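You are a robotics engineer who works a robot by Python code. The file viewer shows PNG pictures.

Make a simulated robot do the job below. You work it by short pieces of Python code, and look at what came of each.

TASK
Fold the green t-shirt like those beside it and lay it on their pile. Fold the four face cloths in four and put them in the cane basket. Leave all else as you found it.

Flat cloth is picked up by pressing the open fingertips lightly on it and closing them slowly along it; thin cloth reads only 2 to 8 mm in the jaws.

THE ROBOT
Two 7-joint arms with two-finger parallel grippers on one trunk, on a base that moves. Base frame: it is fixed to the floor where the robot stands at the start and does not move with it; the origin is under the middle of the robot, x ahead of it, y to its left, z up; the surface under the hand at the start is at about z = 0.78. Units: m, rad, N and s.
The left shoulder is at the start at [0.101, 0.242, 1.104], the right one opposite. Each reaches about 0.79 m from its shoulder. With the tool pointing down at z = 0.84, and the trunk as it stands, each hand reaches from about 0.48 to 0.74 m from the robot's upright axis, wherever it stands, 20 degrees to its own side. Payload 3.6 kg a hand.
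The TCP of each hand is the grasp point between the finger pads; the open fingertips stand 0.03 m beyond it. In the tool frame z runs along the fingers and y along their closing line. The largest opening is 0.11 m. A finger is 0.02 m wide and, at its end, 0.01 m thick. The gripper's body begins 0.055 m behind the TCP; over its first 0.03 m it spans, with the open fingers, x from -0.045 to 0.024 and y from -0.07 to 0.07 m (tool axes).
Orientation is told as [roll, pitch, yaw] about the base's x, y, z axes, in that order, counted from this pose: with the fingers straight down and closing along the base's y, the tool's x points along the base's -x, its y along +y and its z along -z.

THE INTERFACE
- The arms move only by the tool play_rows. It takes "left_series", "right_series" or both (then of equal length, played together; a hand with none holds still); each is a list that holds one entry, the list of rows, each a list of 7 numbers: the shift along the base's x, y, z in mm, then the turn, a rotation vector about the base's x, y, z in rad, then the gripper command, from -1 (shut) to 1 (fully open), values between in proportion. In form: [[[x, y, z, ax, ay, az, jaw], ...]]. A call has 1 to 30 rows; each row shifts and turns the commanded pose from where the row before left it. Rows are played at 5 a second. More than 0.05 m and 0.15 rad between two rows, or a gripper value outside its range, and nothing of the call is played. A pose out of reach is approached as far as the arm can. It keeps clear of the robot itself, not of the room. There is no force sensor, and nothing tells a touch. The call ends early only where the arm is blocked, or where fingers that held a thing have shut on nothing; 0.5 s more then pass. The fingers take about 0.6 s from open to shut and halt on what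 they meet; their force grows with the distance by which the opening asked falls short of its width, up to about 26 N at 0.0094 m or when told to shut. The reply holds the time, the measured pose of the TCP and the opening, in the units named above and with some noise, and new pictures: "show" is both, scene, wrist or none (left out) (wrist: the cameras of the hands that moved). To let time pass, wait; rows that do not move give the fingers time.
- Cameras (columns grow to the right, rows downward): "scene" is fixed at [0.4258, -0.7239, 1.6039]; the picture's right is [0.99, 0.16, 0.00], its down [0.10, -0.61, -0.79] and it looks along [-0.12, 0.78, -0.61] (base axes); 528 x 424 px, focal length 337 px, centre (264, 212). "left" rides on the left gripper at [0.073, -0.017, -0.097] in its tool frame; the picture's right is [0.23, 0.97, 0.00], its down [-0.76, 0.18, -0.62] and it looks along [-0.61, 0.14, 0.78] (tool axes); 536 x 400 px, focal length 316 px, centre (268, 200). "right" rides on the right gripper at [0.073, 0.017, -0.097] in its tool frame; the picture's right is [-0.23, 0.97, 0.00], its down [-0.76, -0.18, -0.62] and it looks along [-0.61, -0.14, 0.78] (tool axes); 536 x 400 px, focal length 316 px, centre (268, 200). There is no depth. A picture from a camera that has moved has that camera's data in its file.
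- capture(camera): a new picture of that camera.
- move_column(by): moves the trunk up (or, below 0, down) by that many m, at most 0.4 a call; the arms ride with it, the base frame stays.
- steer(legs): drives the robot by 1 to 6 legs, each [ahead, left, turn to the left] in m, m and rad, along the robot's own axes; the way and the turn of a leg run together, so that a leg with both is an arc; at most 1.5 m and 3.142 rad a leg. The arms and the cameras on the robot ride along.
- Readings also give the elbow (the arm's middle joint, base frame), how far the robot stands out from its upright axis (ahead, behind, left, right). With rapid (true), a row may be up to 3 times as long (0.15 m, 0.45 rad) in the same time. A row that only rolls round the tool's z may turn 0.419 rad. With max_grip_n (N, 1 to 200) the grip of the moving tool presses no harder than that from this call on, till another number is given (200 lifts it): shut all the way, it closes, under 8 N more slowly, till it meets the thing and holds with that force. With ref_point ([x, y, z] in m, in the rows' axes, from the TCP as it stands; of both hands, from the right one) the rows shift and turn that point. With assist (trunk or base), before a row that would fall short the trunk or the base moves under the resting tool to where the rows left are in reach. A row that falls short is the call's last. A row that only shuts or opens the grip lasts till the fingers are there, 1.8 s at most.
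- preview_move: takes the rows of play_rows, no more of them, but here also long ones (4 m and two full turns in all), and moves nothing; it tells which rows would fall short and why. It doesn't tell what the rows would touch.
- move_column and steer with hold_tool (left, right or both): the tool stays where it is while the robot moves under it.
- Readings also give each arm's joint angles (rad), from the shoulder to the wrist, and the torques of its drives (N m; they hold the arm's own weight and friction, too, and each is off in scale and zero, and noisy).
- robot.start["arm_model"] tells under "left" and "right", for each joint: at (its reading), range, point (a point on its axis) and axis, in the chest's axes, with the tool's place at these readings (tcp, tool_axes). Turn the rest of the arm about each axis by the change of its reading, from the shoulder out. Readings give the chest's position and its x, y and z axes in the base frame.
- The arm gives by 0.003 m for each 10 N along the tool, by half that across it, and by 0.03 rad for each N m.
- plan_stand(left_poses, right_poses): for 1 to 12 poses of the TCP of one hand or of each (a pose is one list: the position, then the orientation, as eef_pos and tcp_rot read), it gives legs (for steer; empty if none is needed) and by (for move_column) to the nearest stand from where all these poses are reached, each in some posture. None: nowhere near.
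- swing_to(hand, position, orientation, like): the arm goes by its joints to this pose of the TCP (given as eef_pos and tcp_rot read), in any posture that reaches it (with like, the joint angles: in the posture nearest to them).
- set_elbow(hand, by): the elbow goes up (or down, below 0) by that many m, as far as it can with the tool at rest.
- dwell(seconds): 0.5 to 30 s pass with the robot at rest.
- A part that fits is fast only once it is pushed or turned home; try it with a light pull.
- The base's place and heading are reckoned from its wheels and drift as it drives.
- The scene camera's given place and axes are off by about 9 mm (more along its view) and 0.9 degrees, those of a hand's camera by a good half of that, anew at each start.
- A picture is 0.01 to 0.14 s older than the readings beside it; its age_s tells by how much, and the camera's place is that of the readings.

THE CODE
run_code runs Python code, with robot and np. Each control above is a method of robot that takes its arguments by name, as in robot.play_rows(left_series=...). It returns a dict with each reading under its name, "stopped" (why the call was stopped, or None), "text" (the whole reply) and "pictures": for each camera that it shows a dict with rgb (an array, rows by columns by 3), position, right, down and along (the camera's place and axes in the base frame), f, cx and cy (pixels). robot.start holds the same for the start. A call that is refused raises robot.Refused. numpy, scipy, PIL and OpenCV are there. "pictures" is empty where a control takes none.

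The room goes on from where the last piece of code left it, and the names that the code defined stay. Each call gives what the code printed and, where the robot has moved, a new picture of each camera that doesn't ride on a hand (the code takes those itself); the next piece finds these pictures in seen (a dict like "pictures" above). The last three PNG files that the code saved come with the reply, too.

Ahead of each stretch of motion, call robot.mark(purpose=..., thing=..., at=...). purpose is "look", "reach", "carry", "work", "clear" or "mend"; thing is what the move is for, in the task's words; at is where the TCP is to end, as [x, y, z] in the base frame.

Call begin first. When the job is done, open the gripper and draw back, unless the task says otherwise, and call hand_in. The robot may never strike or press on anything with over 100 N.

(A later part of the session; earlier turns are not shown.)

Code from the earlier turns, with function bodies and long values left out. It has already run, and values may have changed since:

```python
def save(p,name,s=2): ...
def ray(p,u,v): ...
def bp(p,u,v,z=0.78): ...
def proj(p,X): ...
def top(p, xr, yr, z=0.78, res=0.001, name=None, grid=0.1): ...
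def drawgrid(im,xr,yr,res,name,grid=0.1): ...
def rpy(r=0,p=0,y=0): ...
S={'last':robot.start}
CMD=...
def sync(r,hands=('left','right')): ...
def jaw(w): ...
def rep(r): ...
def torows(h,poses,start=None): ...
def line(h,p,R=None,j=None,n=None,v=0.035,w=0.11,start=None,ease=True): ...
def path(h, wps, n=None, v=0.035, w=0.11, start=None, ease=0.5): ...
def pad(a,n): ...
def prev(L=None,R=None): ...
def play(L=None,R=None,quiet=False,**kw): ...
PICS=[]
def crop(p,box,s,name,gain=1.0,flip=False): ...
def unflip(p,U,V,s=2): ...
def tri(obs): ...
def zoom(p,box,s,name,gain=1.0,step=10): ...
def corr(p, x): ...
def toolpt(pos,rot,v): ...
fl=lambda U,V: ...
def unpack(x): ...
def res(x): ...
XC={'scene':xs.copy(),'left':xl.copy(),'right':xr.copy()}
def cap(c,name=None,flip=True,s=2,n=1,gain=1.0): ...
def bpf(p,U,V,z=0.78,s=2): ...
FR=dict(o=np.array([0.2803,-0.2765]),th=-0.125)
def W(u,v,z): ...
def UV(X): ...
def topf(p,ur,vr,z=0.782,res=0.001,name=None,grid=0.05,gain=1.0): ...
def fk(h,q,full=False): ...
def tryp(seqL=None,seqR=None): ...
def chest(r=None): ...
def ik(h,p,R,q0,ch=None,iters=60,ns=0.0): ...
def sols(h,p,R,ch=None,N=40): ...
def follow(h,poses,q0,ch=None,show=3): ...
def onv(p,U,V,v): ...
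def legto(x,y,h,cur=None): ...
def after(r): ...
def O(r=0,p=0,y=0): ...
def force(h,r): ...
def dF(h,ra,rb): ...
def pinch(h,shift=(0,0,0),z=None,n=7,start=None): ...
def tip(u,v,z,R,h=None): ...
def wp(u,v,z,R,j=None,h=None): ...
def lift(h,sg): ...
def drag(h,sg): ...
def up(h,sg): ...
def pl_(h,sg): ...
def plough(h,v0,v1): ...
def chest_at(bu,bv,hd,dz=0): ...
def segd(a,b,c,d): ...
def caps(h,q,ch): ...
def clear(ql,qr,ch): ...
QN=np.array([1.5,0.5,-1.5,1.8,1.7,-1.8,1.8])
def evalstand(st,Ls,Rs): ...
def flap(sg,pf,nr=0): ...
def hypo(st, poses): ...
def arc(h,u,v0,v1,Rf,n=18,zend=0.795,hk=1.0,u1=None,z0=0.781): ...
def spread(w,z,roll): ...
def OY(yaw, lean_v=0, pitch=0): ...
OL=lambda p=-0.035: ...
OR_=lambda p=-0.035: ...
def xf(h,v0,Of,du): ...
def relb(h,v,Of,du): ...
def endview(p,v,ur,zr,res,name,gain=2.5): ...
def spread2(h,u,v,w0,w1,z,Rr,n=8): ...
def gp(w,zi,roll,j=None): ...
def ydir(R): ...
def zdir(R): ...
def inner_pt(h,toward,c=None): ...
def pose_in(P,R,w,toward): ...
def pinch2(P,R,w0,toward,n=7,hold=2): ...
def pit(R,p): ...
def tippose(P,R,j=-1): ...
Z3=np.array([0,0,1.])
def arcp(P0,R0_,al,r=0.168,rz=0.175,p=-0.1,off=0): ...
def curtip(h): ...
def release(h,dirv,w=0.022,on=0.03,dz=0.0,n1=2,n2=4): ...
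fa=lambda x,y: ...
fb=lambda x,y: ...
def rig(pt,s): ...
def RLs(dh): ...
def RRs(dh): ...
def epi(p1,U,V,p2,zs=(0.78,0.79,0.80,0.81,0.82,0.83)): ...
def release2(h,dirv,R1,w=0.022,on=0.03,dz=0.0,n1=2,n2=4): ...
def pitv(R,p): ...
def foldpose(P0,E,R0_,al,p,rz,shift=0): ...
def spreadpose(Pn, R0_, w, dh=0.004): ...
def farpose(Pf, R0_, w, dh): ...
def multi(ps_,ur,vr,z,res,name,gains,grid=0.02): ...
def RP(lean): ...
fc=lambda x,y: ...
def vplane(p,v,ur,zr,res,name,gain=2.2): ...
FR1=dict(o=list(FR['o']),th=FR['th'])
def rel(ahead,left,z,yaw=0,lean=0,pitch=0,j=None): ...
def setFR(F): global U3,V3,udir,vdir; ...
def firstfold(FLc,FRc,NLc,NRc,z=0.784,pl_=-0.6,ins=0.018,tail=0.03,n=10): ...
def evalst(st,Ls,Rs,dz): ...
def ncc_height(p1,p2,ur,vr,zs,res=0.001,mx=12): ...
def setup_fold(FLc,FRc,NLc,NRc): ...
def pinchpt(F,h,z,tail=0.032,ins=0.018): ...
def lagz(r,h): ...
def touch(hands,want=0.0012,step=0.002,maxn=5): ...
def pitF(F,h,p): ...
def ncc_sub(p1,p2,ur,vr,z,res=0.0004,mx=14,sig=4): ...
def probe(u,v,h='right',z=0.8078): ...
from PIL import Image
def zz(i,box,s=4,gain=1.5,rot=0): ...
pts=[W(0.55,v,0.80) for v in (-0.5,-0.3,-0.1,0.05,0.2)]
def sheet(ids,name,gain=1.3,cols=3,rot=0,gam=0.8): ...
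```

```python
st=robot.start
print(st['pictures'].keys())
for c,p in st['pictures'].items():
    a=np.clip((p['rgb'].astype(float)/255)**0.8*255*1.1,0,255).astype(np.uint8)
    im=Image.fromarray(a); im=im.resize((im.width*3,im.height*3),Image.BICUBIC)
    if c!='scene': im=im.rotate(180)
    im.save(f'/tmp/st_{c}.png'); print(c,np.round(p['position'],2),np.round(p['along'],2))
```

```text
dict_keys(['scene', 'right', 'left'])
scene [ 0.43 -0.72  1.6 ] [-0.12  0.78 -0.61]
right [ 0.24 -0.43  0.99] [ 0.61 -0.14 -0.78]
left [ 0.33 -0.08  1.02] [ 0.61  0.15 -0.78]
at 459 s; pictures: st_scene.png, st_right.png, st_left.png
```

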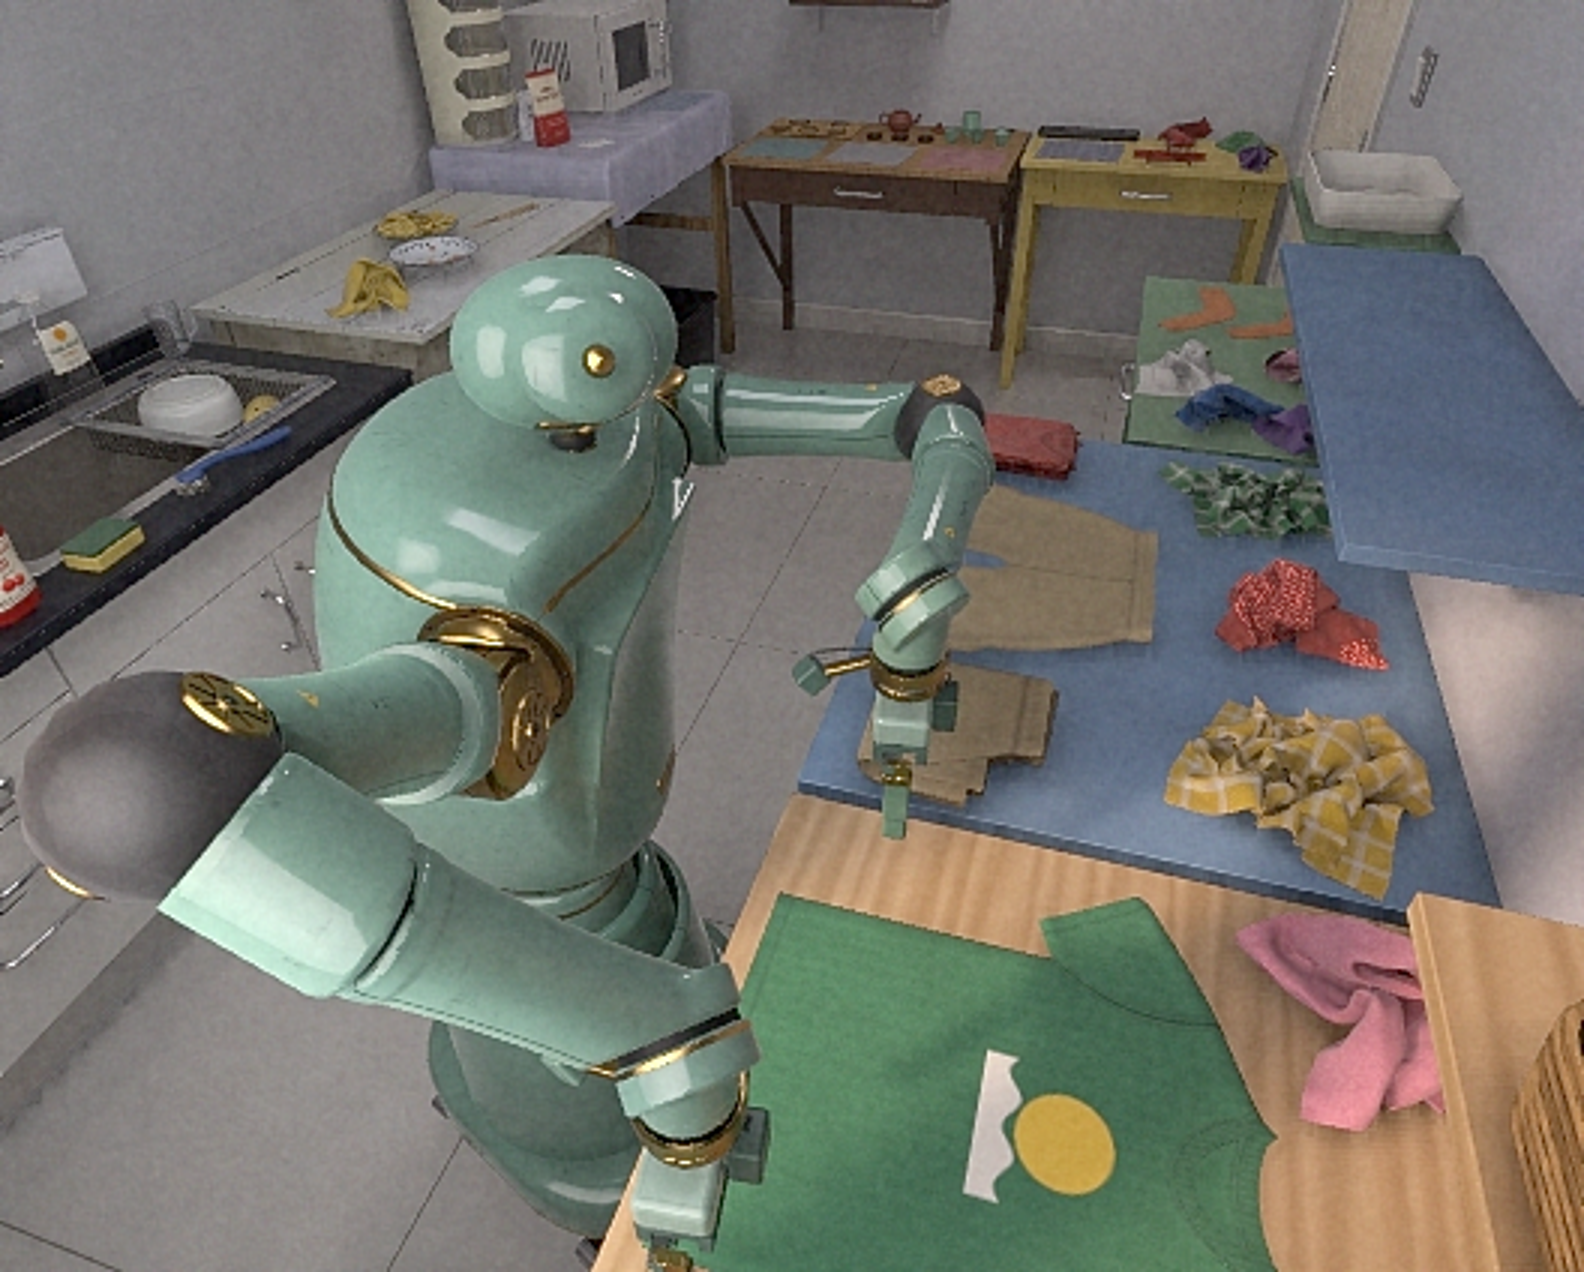

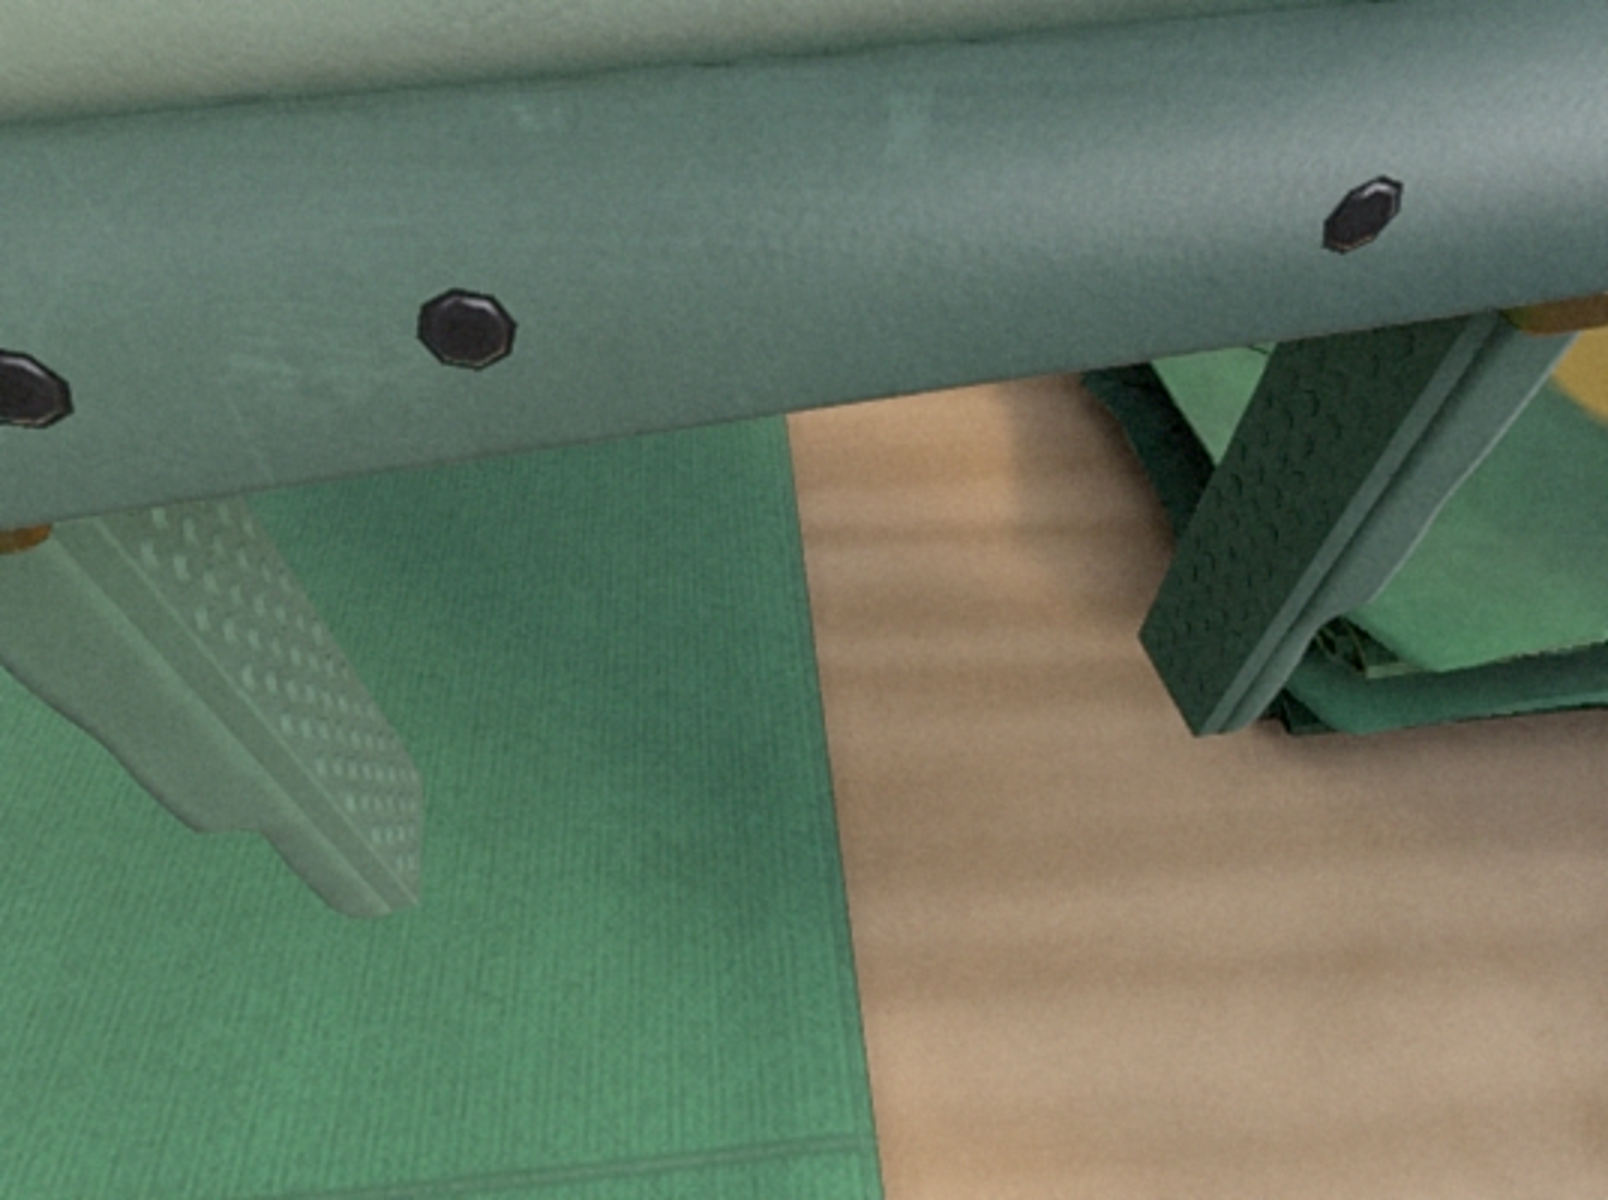

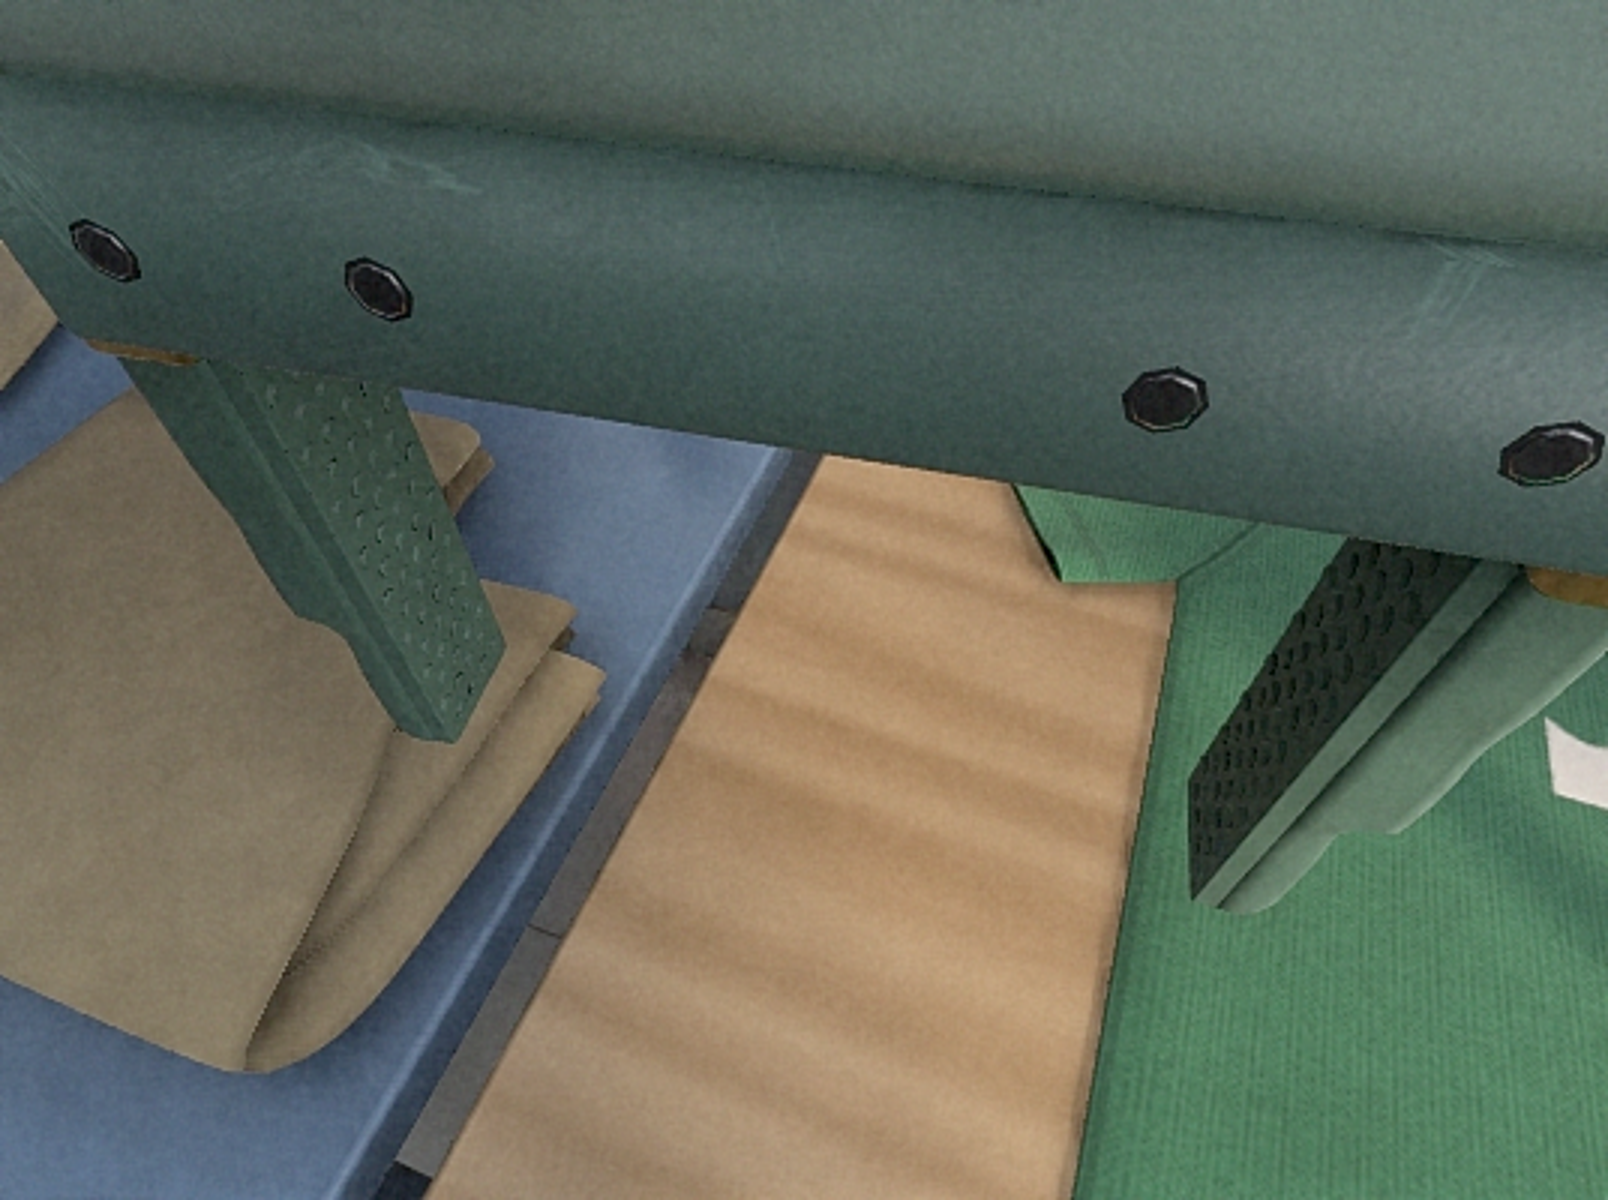

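```python
import inspect
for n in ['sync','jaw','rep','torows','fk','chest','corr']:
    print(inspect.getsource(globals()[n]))
print(XC, QN)
setFR(FR1)
x,y,h=S['last']['robot x, y, heading']; print(UV([x,y]),h-FR['th'])
ps=PICS[261]
zoom(ps,(220,0,330,170),7,'/tmp/z1.png',gain=1.6)
for nm,X in [('base',[x,y,0]),('chest',S['last']['chest position']),('Lel',S['last']['left_elbow']),('Rel',S['last']['right_elbow'])]:
    print(nm,proj(ps,X)[0])
zoom(ps,(360,40,500,190),8,'/tmp/z2.png',gain=1.4)
```

```text
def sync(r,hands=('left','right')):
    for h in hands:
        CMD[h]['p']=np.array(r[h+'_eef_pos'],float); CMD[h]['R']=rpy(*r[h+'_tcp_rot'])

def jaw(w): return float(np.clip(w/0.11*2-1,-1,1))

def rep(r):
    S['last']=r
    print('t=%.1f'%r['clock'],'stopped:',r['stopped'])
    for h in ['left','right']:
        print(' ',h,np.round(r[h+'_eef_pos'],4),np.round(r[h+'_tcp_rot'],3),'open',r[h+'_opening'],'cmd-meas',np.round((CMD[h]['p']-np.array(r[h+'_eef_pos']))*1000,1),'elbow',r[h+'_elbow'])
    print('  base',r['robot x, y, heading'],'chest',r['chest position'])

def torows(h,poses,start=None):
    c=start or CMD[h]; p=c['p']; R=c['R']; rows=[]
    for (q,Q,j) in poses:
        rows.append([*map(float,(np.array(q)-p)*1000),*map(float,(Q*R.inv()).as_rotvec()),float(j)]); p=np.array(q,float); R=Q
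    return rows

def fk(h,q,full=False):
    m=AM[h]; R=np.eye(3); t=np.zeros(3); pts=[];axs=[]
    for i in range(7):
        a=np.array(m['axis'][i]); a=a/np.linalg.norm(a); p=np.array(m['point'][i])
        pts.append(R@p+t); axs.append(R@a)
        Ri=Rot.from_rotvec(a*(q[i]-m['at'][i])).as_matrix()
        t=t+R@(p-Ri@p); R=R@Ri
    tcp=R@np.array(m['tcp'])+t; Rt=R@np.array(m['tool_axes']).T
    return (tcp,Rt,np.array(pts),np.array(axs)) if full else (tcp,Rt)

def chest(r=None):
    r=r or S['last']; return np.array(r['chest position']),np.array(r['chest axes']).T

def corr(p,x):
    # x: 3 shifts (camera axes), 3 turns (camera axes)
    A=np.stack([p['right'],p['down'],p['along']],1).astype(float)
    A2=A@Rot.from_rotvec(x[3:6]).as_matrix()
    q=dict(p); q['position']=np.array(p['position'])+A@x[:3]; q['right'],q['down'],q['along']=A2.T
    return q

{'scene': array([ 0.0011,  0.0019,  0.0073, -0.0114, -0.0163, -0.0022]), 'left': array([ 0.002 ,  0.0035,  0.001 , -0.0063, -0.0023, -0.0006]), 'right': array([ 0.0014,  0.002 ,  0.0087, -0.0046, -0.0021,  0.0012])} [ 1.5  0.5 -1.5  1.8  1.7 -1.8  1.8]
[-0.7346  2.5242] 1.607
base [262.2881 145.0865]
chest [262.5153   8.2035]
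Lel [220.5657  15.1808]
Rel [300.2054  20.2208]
at 459 s; pictures: z1.png, z2.png
```

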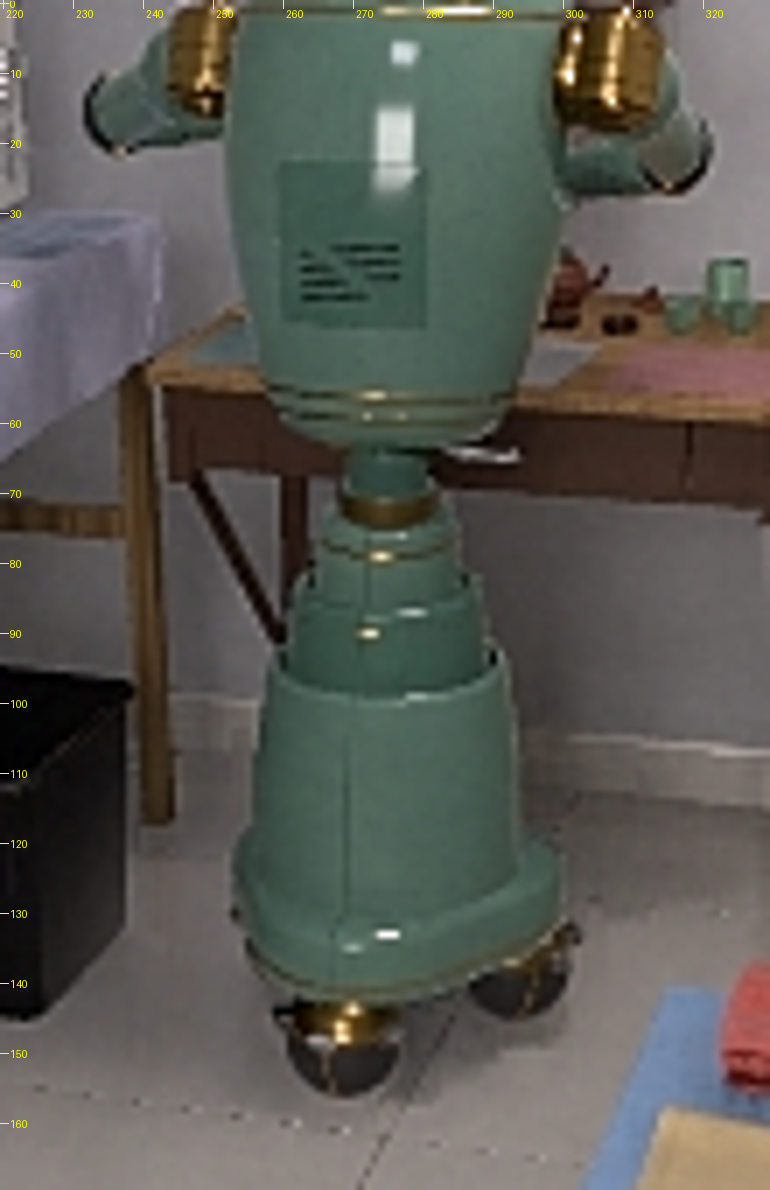

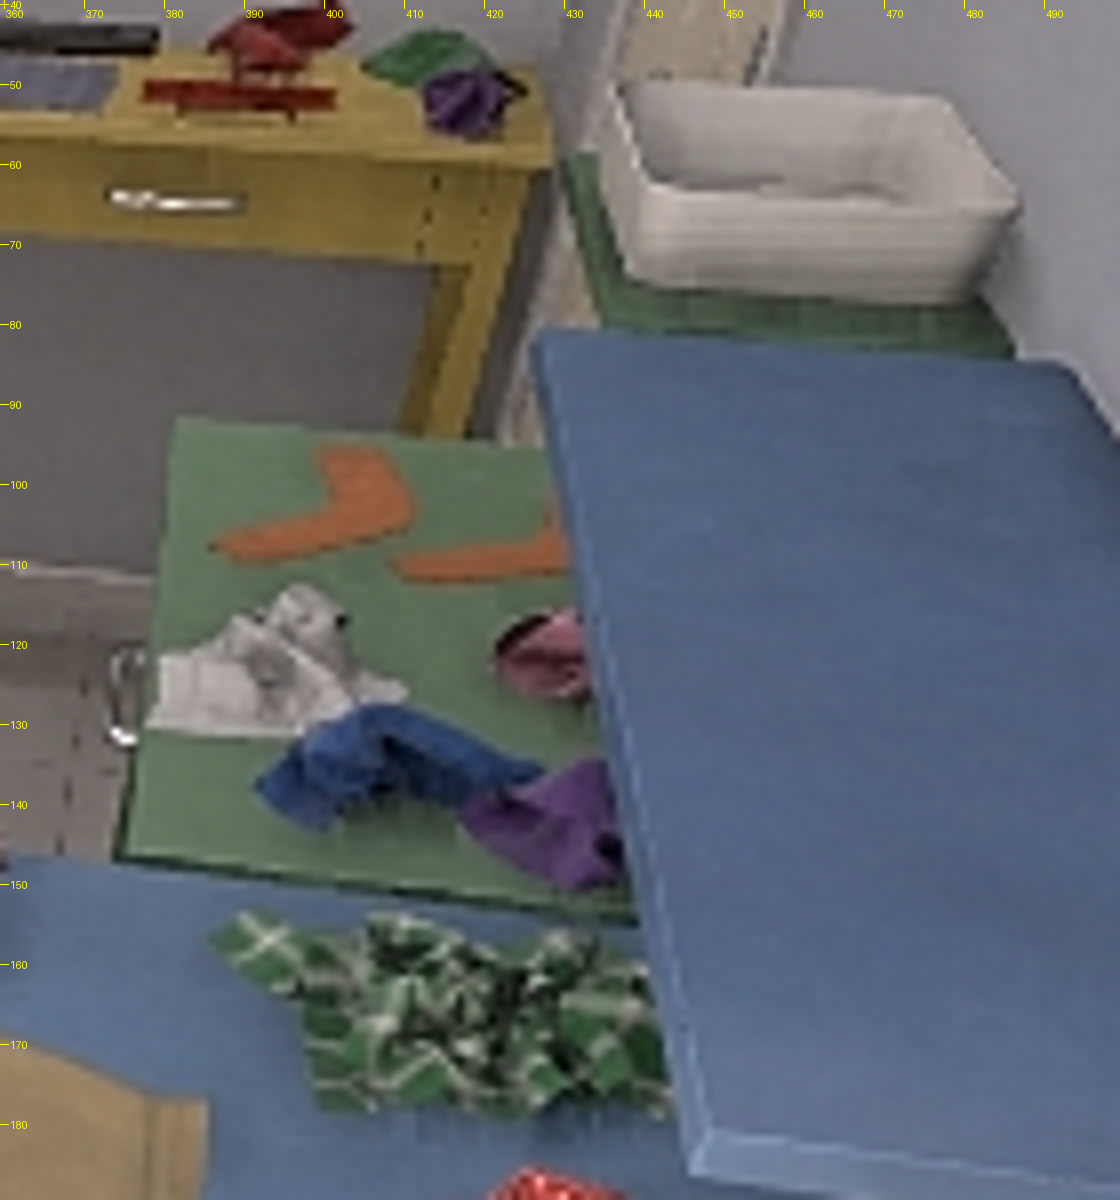

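```python
ps=cap('scene',n=12)
zoom(ps,(90,55,200,120),12,'/tmp/z1.png',gain=1.5)
zz(1,(60,0,400,150),4,1.3,180).save('/tmp/z2.png')
zoom(ps,(340,25,440,65),14,'/tmp/z3.png',gain=1.5)
```

```text
pic 262 scene [ 0.426 -0.719  1.598]
at 459 s; pictures: z1.png, z2.png, z3.png
```

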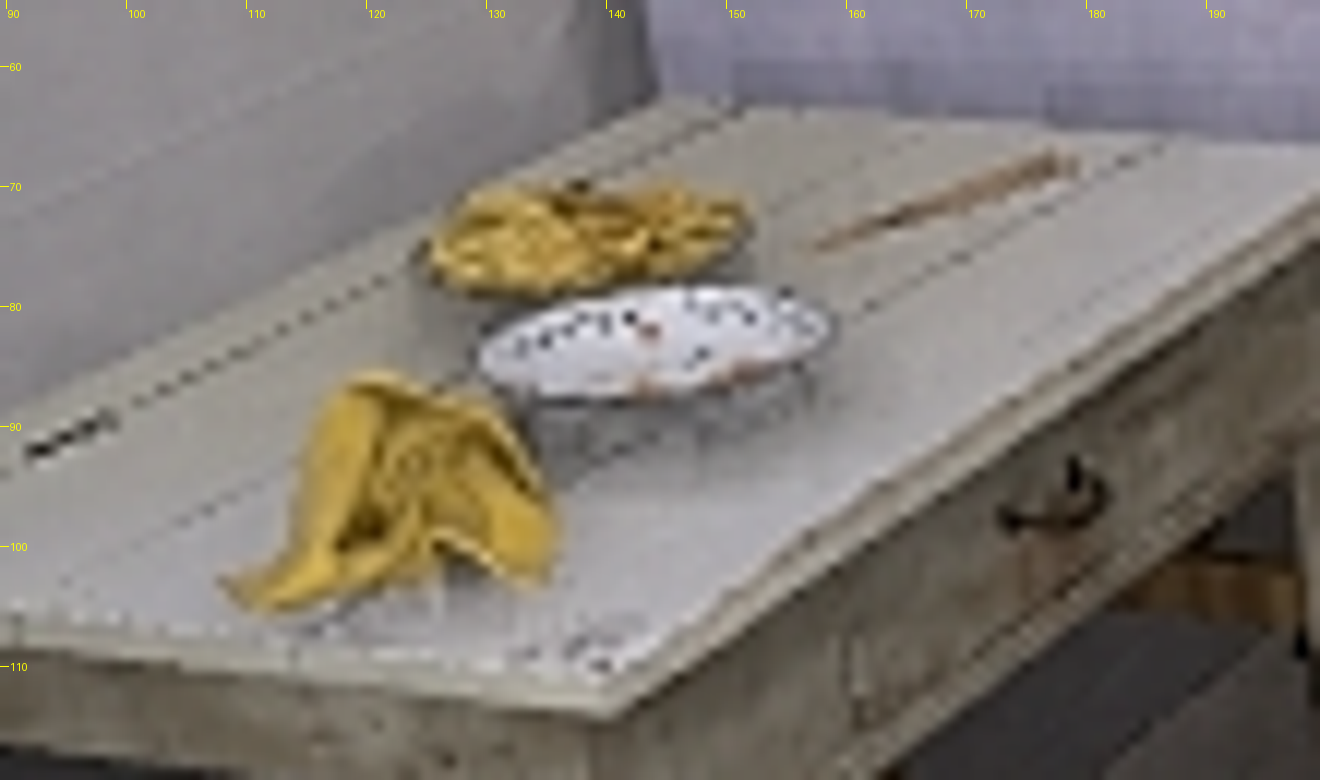

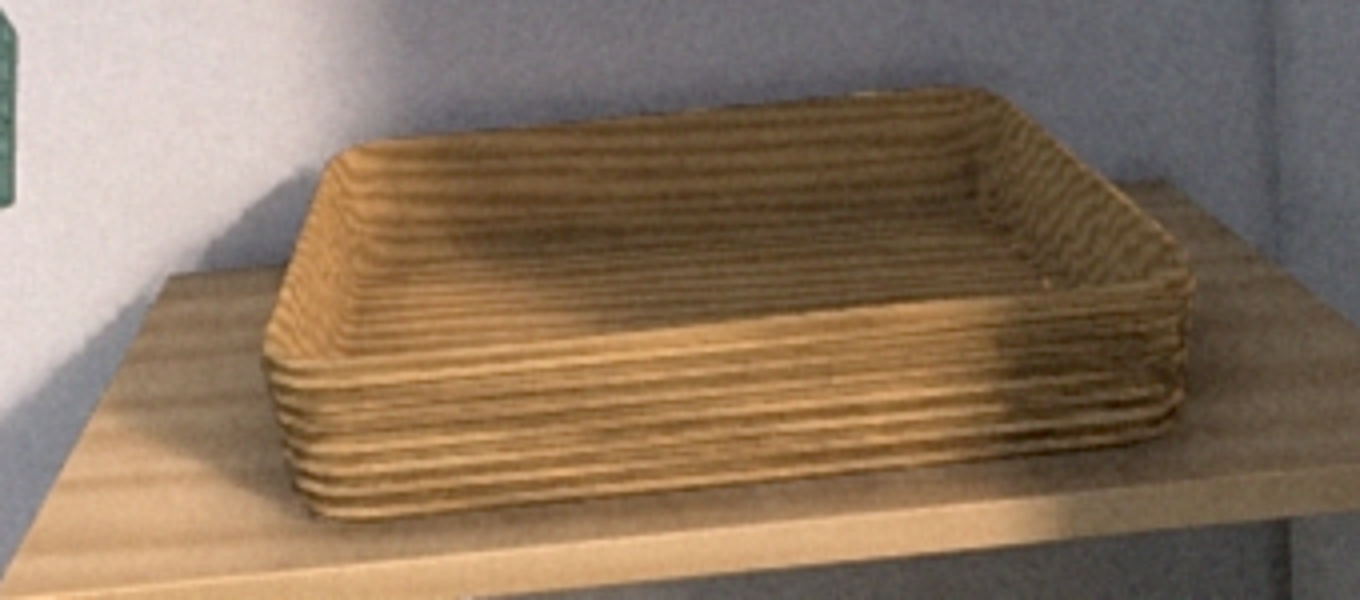

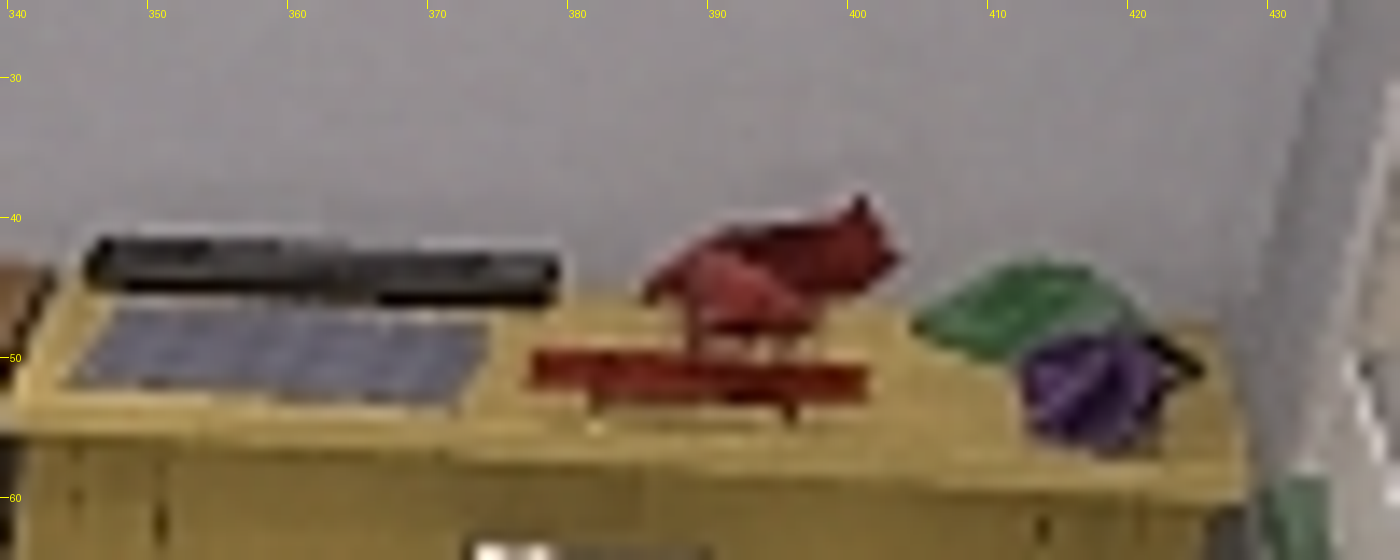

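```python
sc=[i for i,p in enumerate(PICS) if p['position'][2]>1.55]
print(sc)
def cr(rgb,box,s,g=1.1):
    im=Image.fromarray(np.clip(rgb*float(g),0,255).astype(np.uint8)).crop(box); return im.resize((im.width*s,im.height*s),Image.BICUBIC)
box=(400,290,495,390)
srcs=[robot.start['pictures']['scene']['rgb']]+[PICS[i]['rgb'] for i in (13,22,41,99,143,262)]
ims=[cr(a,box,4) for a in srcs]
S_=Image.new('RGB',(380*4,800))
for k,im in enumerate(ims): S_.paste(im,((k%4)*380,(k//4)*400))
S_.save('/tmp/z1.png')
```

```text
[12, 13, 16, 19, 22, 29, 32, 38, 41, 49, 52, 55, 57, 60, 61, 63, 72, 75, 80, 83, 85, 99, 108, 110, 112, 120, 124, 127, 130, 137, 140, 143, 150, 153, 160, 163, 166, 176, 179, 196, 198, 202, 230, 236, 261, 262]
at 459 s; pictures: z1.png
```

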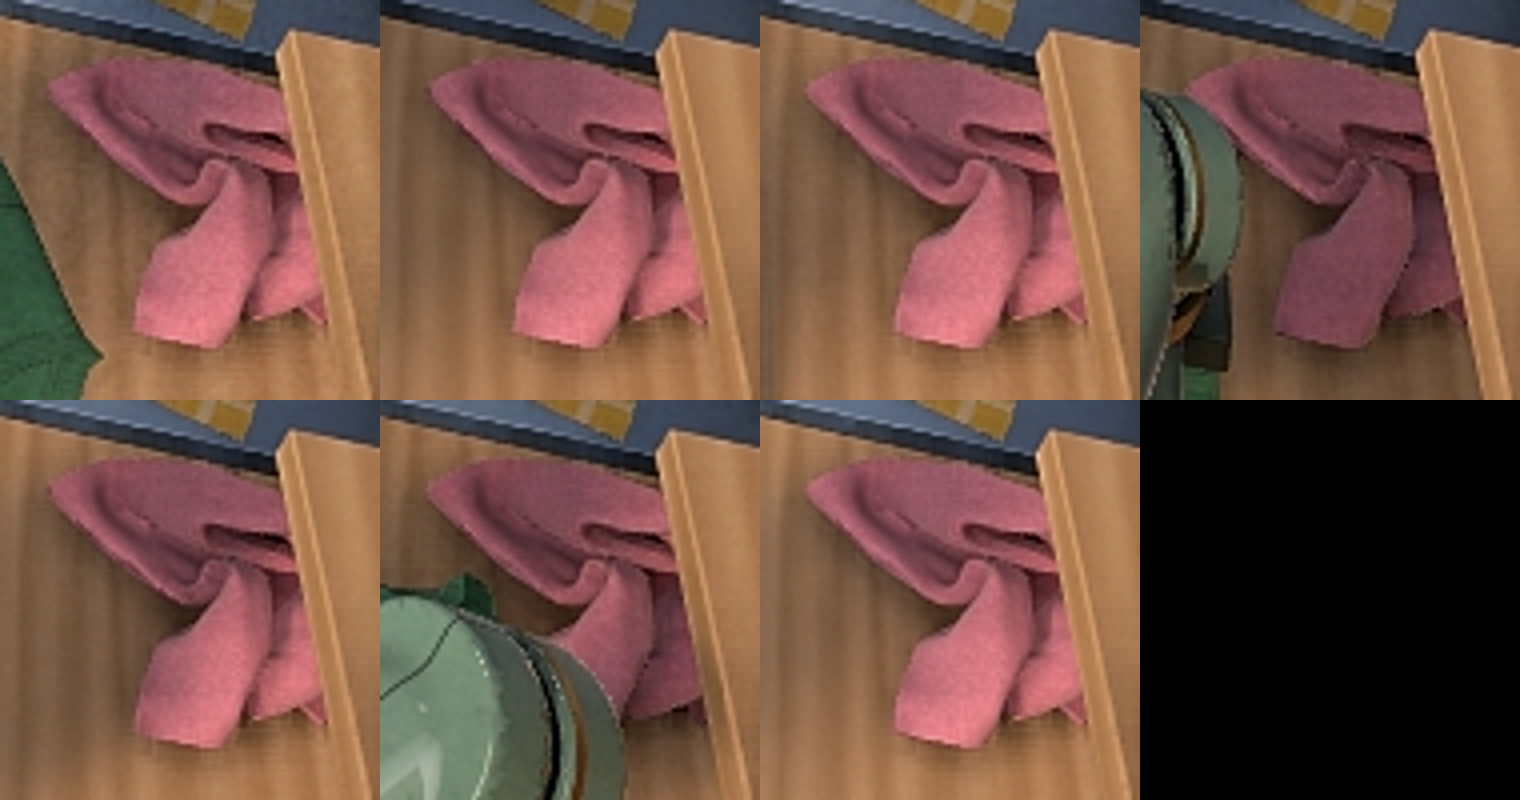

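```python
setFR(FR1)
ps=PICS[262]
print('rear wheel',UV(bp(ps,268.5,155.5,0.0)),'front right wheel',UV(bp(ps,293.5,144.5,0.0)))
p13=PICS[13]
topf(p13,(-1.1,0.0),(2.9,3.6),z=0.779,res=0.001,name='/tmp/z1.png',grid=0.1,gain=1.5)
topf(ps,(0.2,0.75),(1.15,2.15),z=0.79,res=0.001,name='/tmp/z2.png',grid=0.1,gain=1.4)
```

```text
rear wheel [-0.6136  2.3366  0.    ] front right wheel [-0.4341  2.6246  0.    ]
at 459 s; pictures: z1.png, z2.png
```

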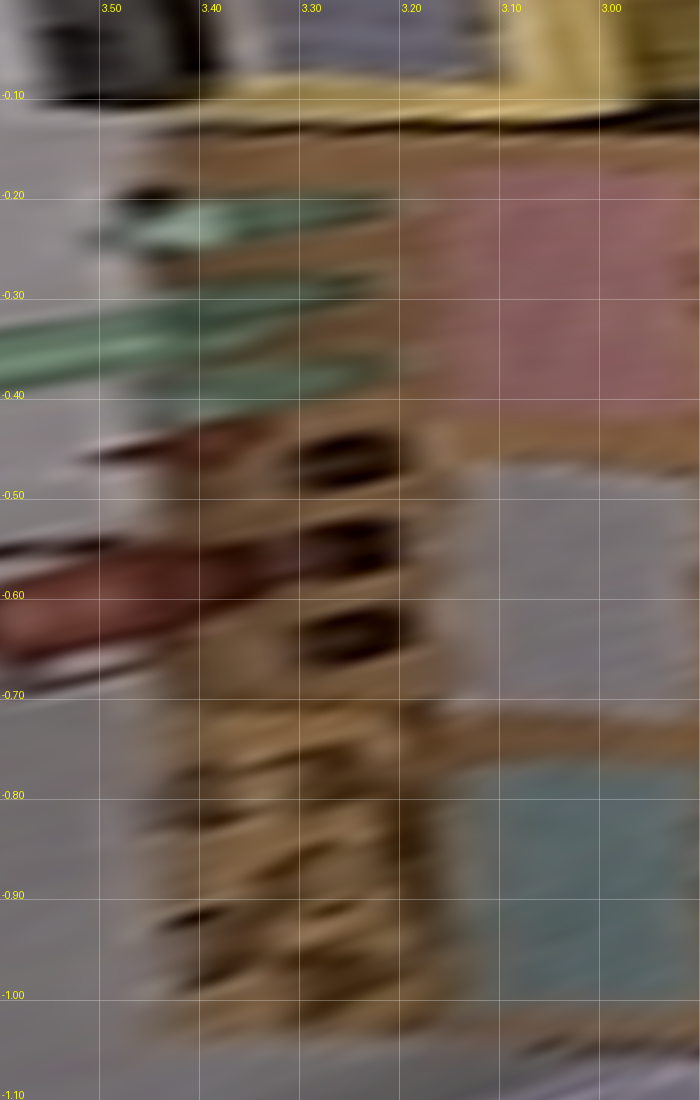

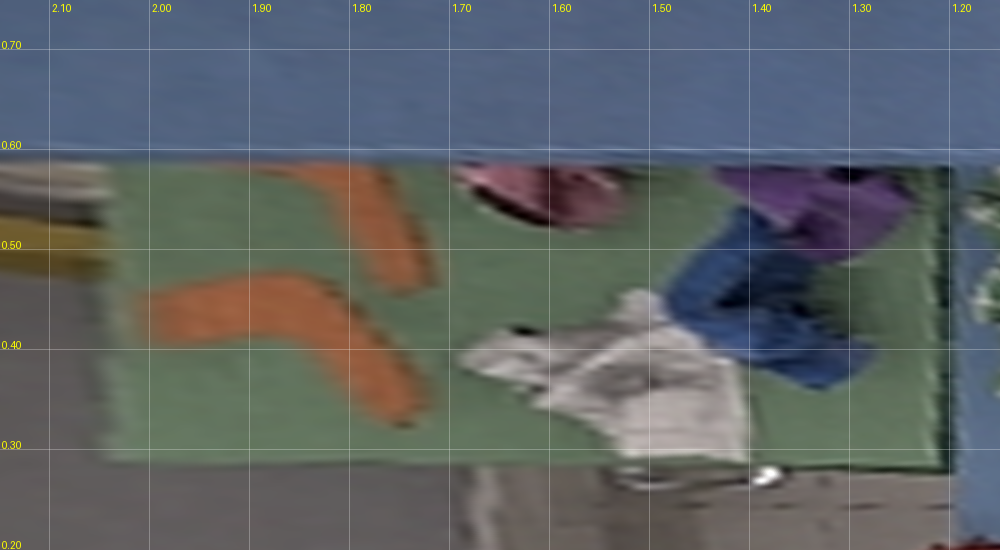

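```python
th3=1.504-np.pi/2; c,s=np.cos(th3),np.sin(th3)
o3=np.array([-0.1339,2.3196])-np.array([c*-0.597-s*2.535,s*-0.597+c*2.535])
FR3=dict(o=list(o3),th=th3); setFR(FR3); print(FR3,UV(S['last']['robot x, y, heading'][:2]))
pr=CMD['right']['p']; pl=CMD['left']['p']
Rr=path('right',[(pr+Z3*0.05,CMD['right']['R'],-0.6),rel(0.46,-0.2,1.04,0.1,0,-0.45,jaw(0.11))],v=0.04,w=0.12)
Ll=path('left',[rel(0.46,0.2,1.04,-0.1,0,-0.45,jaw(0.11))],n=len(Rr))
print(len(Rr)); r=prev(Ll,Rr)
```

```text
{'o': [np.float64(0.2925658634728774), np.float64(-0.24959459506132697)], 'th': -0.06679632679489655} [-0.597  2.535]
14
every row is in reach
at 459 s; pictures: scene
```

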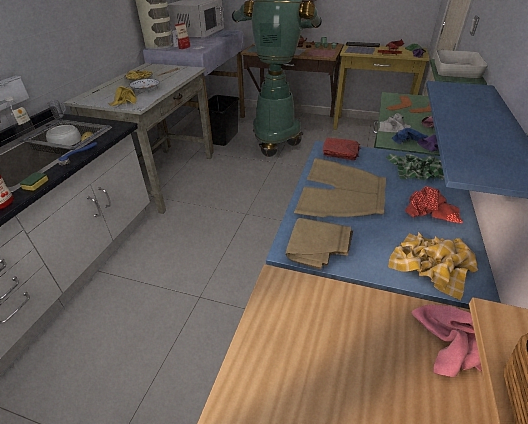

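```python
robot.mark(purpose='clear',thing='grey cloth square',at=[float(x) for x in Rr[-1][0]])
r=play(Ll,Rr)
print(r['stands out'])
def legs_to(sts):
    cur=list(S['last']['robot x, y, heading']); out=[]
    for (u,v,h) in sts:
        b=W(u,v,0); out.append(legto(b[0],b[1],FR['th']+h,cur)); cur=[b[0],b[1],FR['th']+h]
    return out
lg=legs_to([(-0.55,2.15,1.0),(-0.38,1.62,-0.1)]); print(np.round(lg,3))
e=W(0.08,1.55,1.05)
robot.mark(purpose='look',thing='face cloths',at=[float(x) for x in e])
r=robot.steer(legs=lg); after(r); print(r['stands out'])
pl_=cap('left','/tmp/l.png',n=4,gain=1.4); pr_=cap('right','/tmp/r.png',n=4,gain=1.4)
```

```text
t=462.1 stopped: None
  left [-0.2937  2.7816  1.0671] [ 0.047 -0.449  1.372] open 0.11 cmd-meas [ 0.2  0.9 -0.1] elbow [-0.583, 2.6369, 1.209]
  right [0.1054 2.7466 1.0684] [-0.049 -0.447  1.593] open 0.1098 cmd-meas [-0.5  0.5 -1.4] elbow [0.3651, 2.554, 1.235]
  base [-0.1339, 2.3196, 1.482] chest [-0.127, 2.3718, 1.19]
[0.48, 0.31, 0.54, 0.54]
[[-0.359 -0.159 -0.549]
 [-0.082 -0.58  -1.1  ]]
t=468.1 stopped: None
  left [0.4888 1.5011 1.0674] [ 0.049 -0.449 -0.316] open 0.11 cmd-meas [0. 0. 0.] elbow [0.3789, 1.806, 1.2092]
  right [0.4089 1.1088 1.0675] [-0.049 -0.445 -0.091] open 0.1098 cmd-meas [0. 0. 0.] elbow [0.188, 0.874, 1.2349]
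  base [0.0138, 1.3967, -0.197] chest [0.0631, 1.3818, 1.1898]
[0.48, 0.31, 0.54, 0.54]
pic 263 left [0.382 1.516 1.125]
pic 264 right [0.313 1.139 1.122]
at 468 s; pictures: scene, l.png, r.png
```

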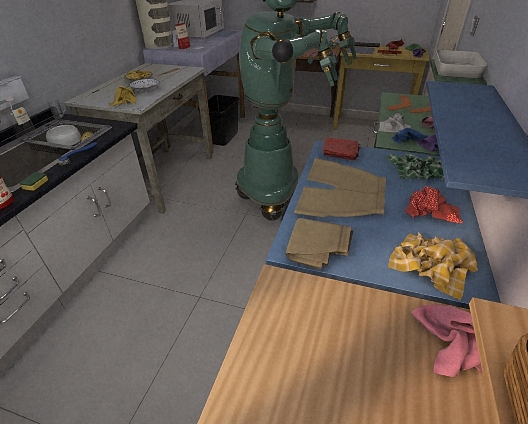

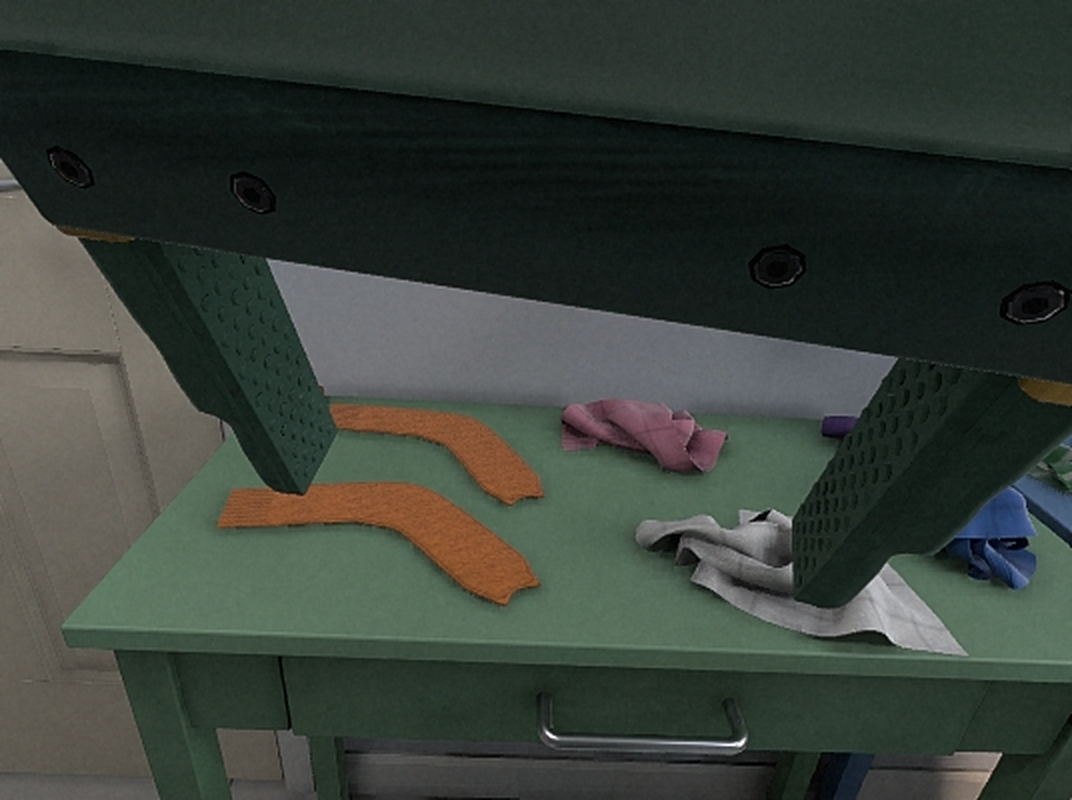

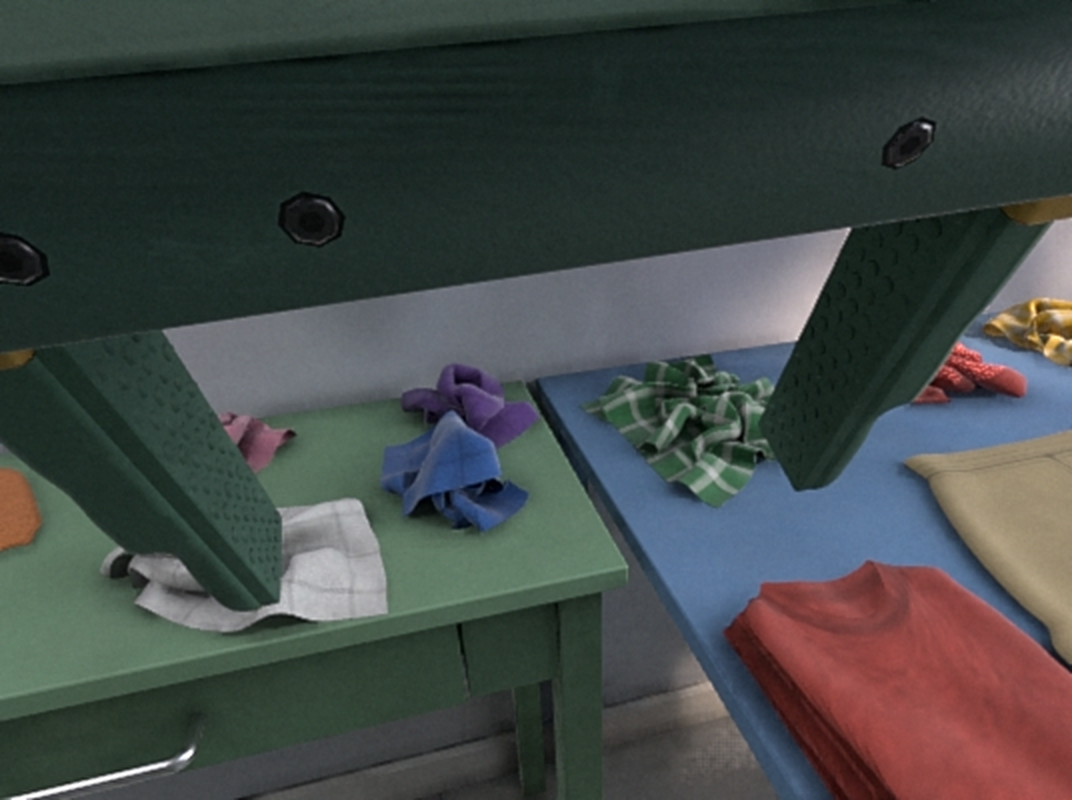

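```python
multi([pl_,pr_],(0.1,0.75),(1.0,2.1),0.779,0.0015,'/tmp/z1.png',[1.6,1.4],grid=0.1)
lg=legs_to([(-0.49,1.2,-0.1),(-0.49,0.2,-0.15)]); print(np.round(lg,3))
e=W(-0.03,0.2,1.05)
robot.mark(purpose='reach',thing='face cloths',at=[float(x) for x in e])
r=robot.steer(legs=lg); after(r); print(r['stands out'])
pl_=cap('left','/tmp/l.png',n=4,gain=1.2); pr_=cap('right','/tmp/r.png',n=4,gain=1.2)
```

```text
[[-0.053 -0.433  0.03 ]
 [ 0.125 -0.992 -0.05 ]]
t=476.4 stopped: None
  left [0.2965 0.0924 1.0671] [ 0.046 -0.449 -0.314] open 0.11 cmd-meas [0. 0. 0.] elbow [0.1859, 0.396, 1.209]
  right [ 0.2173 -0.2995  1.0677] [-0.052 -0.445 -0.089] open 0.1098 cmd-meas [0. 0. 0.] elbow [-0.0031, -0.536, 1.2348]
  base [-0.1793, -0.0183, -0.197] chest [-0.1289, -0.0266, 1.1901]
[0.48, 0.31, 0.54, 0.54]
pic 265 left [0.19  0.107 1.125]
pic 266 right [ 0.121 -0.269  1.122]
at 476 s; pictures: scene, z1.png, l.png, r.png
```

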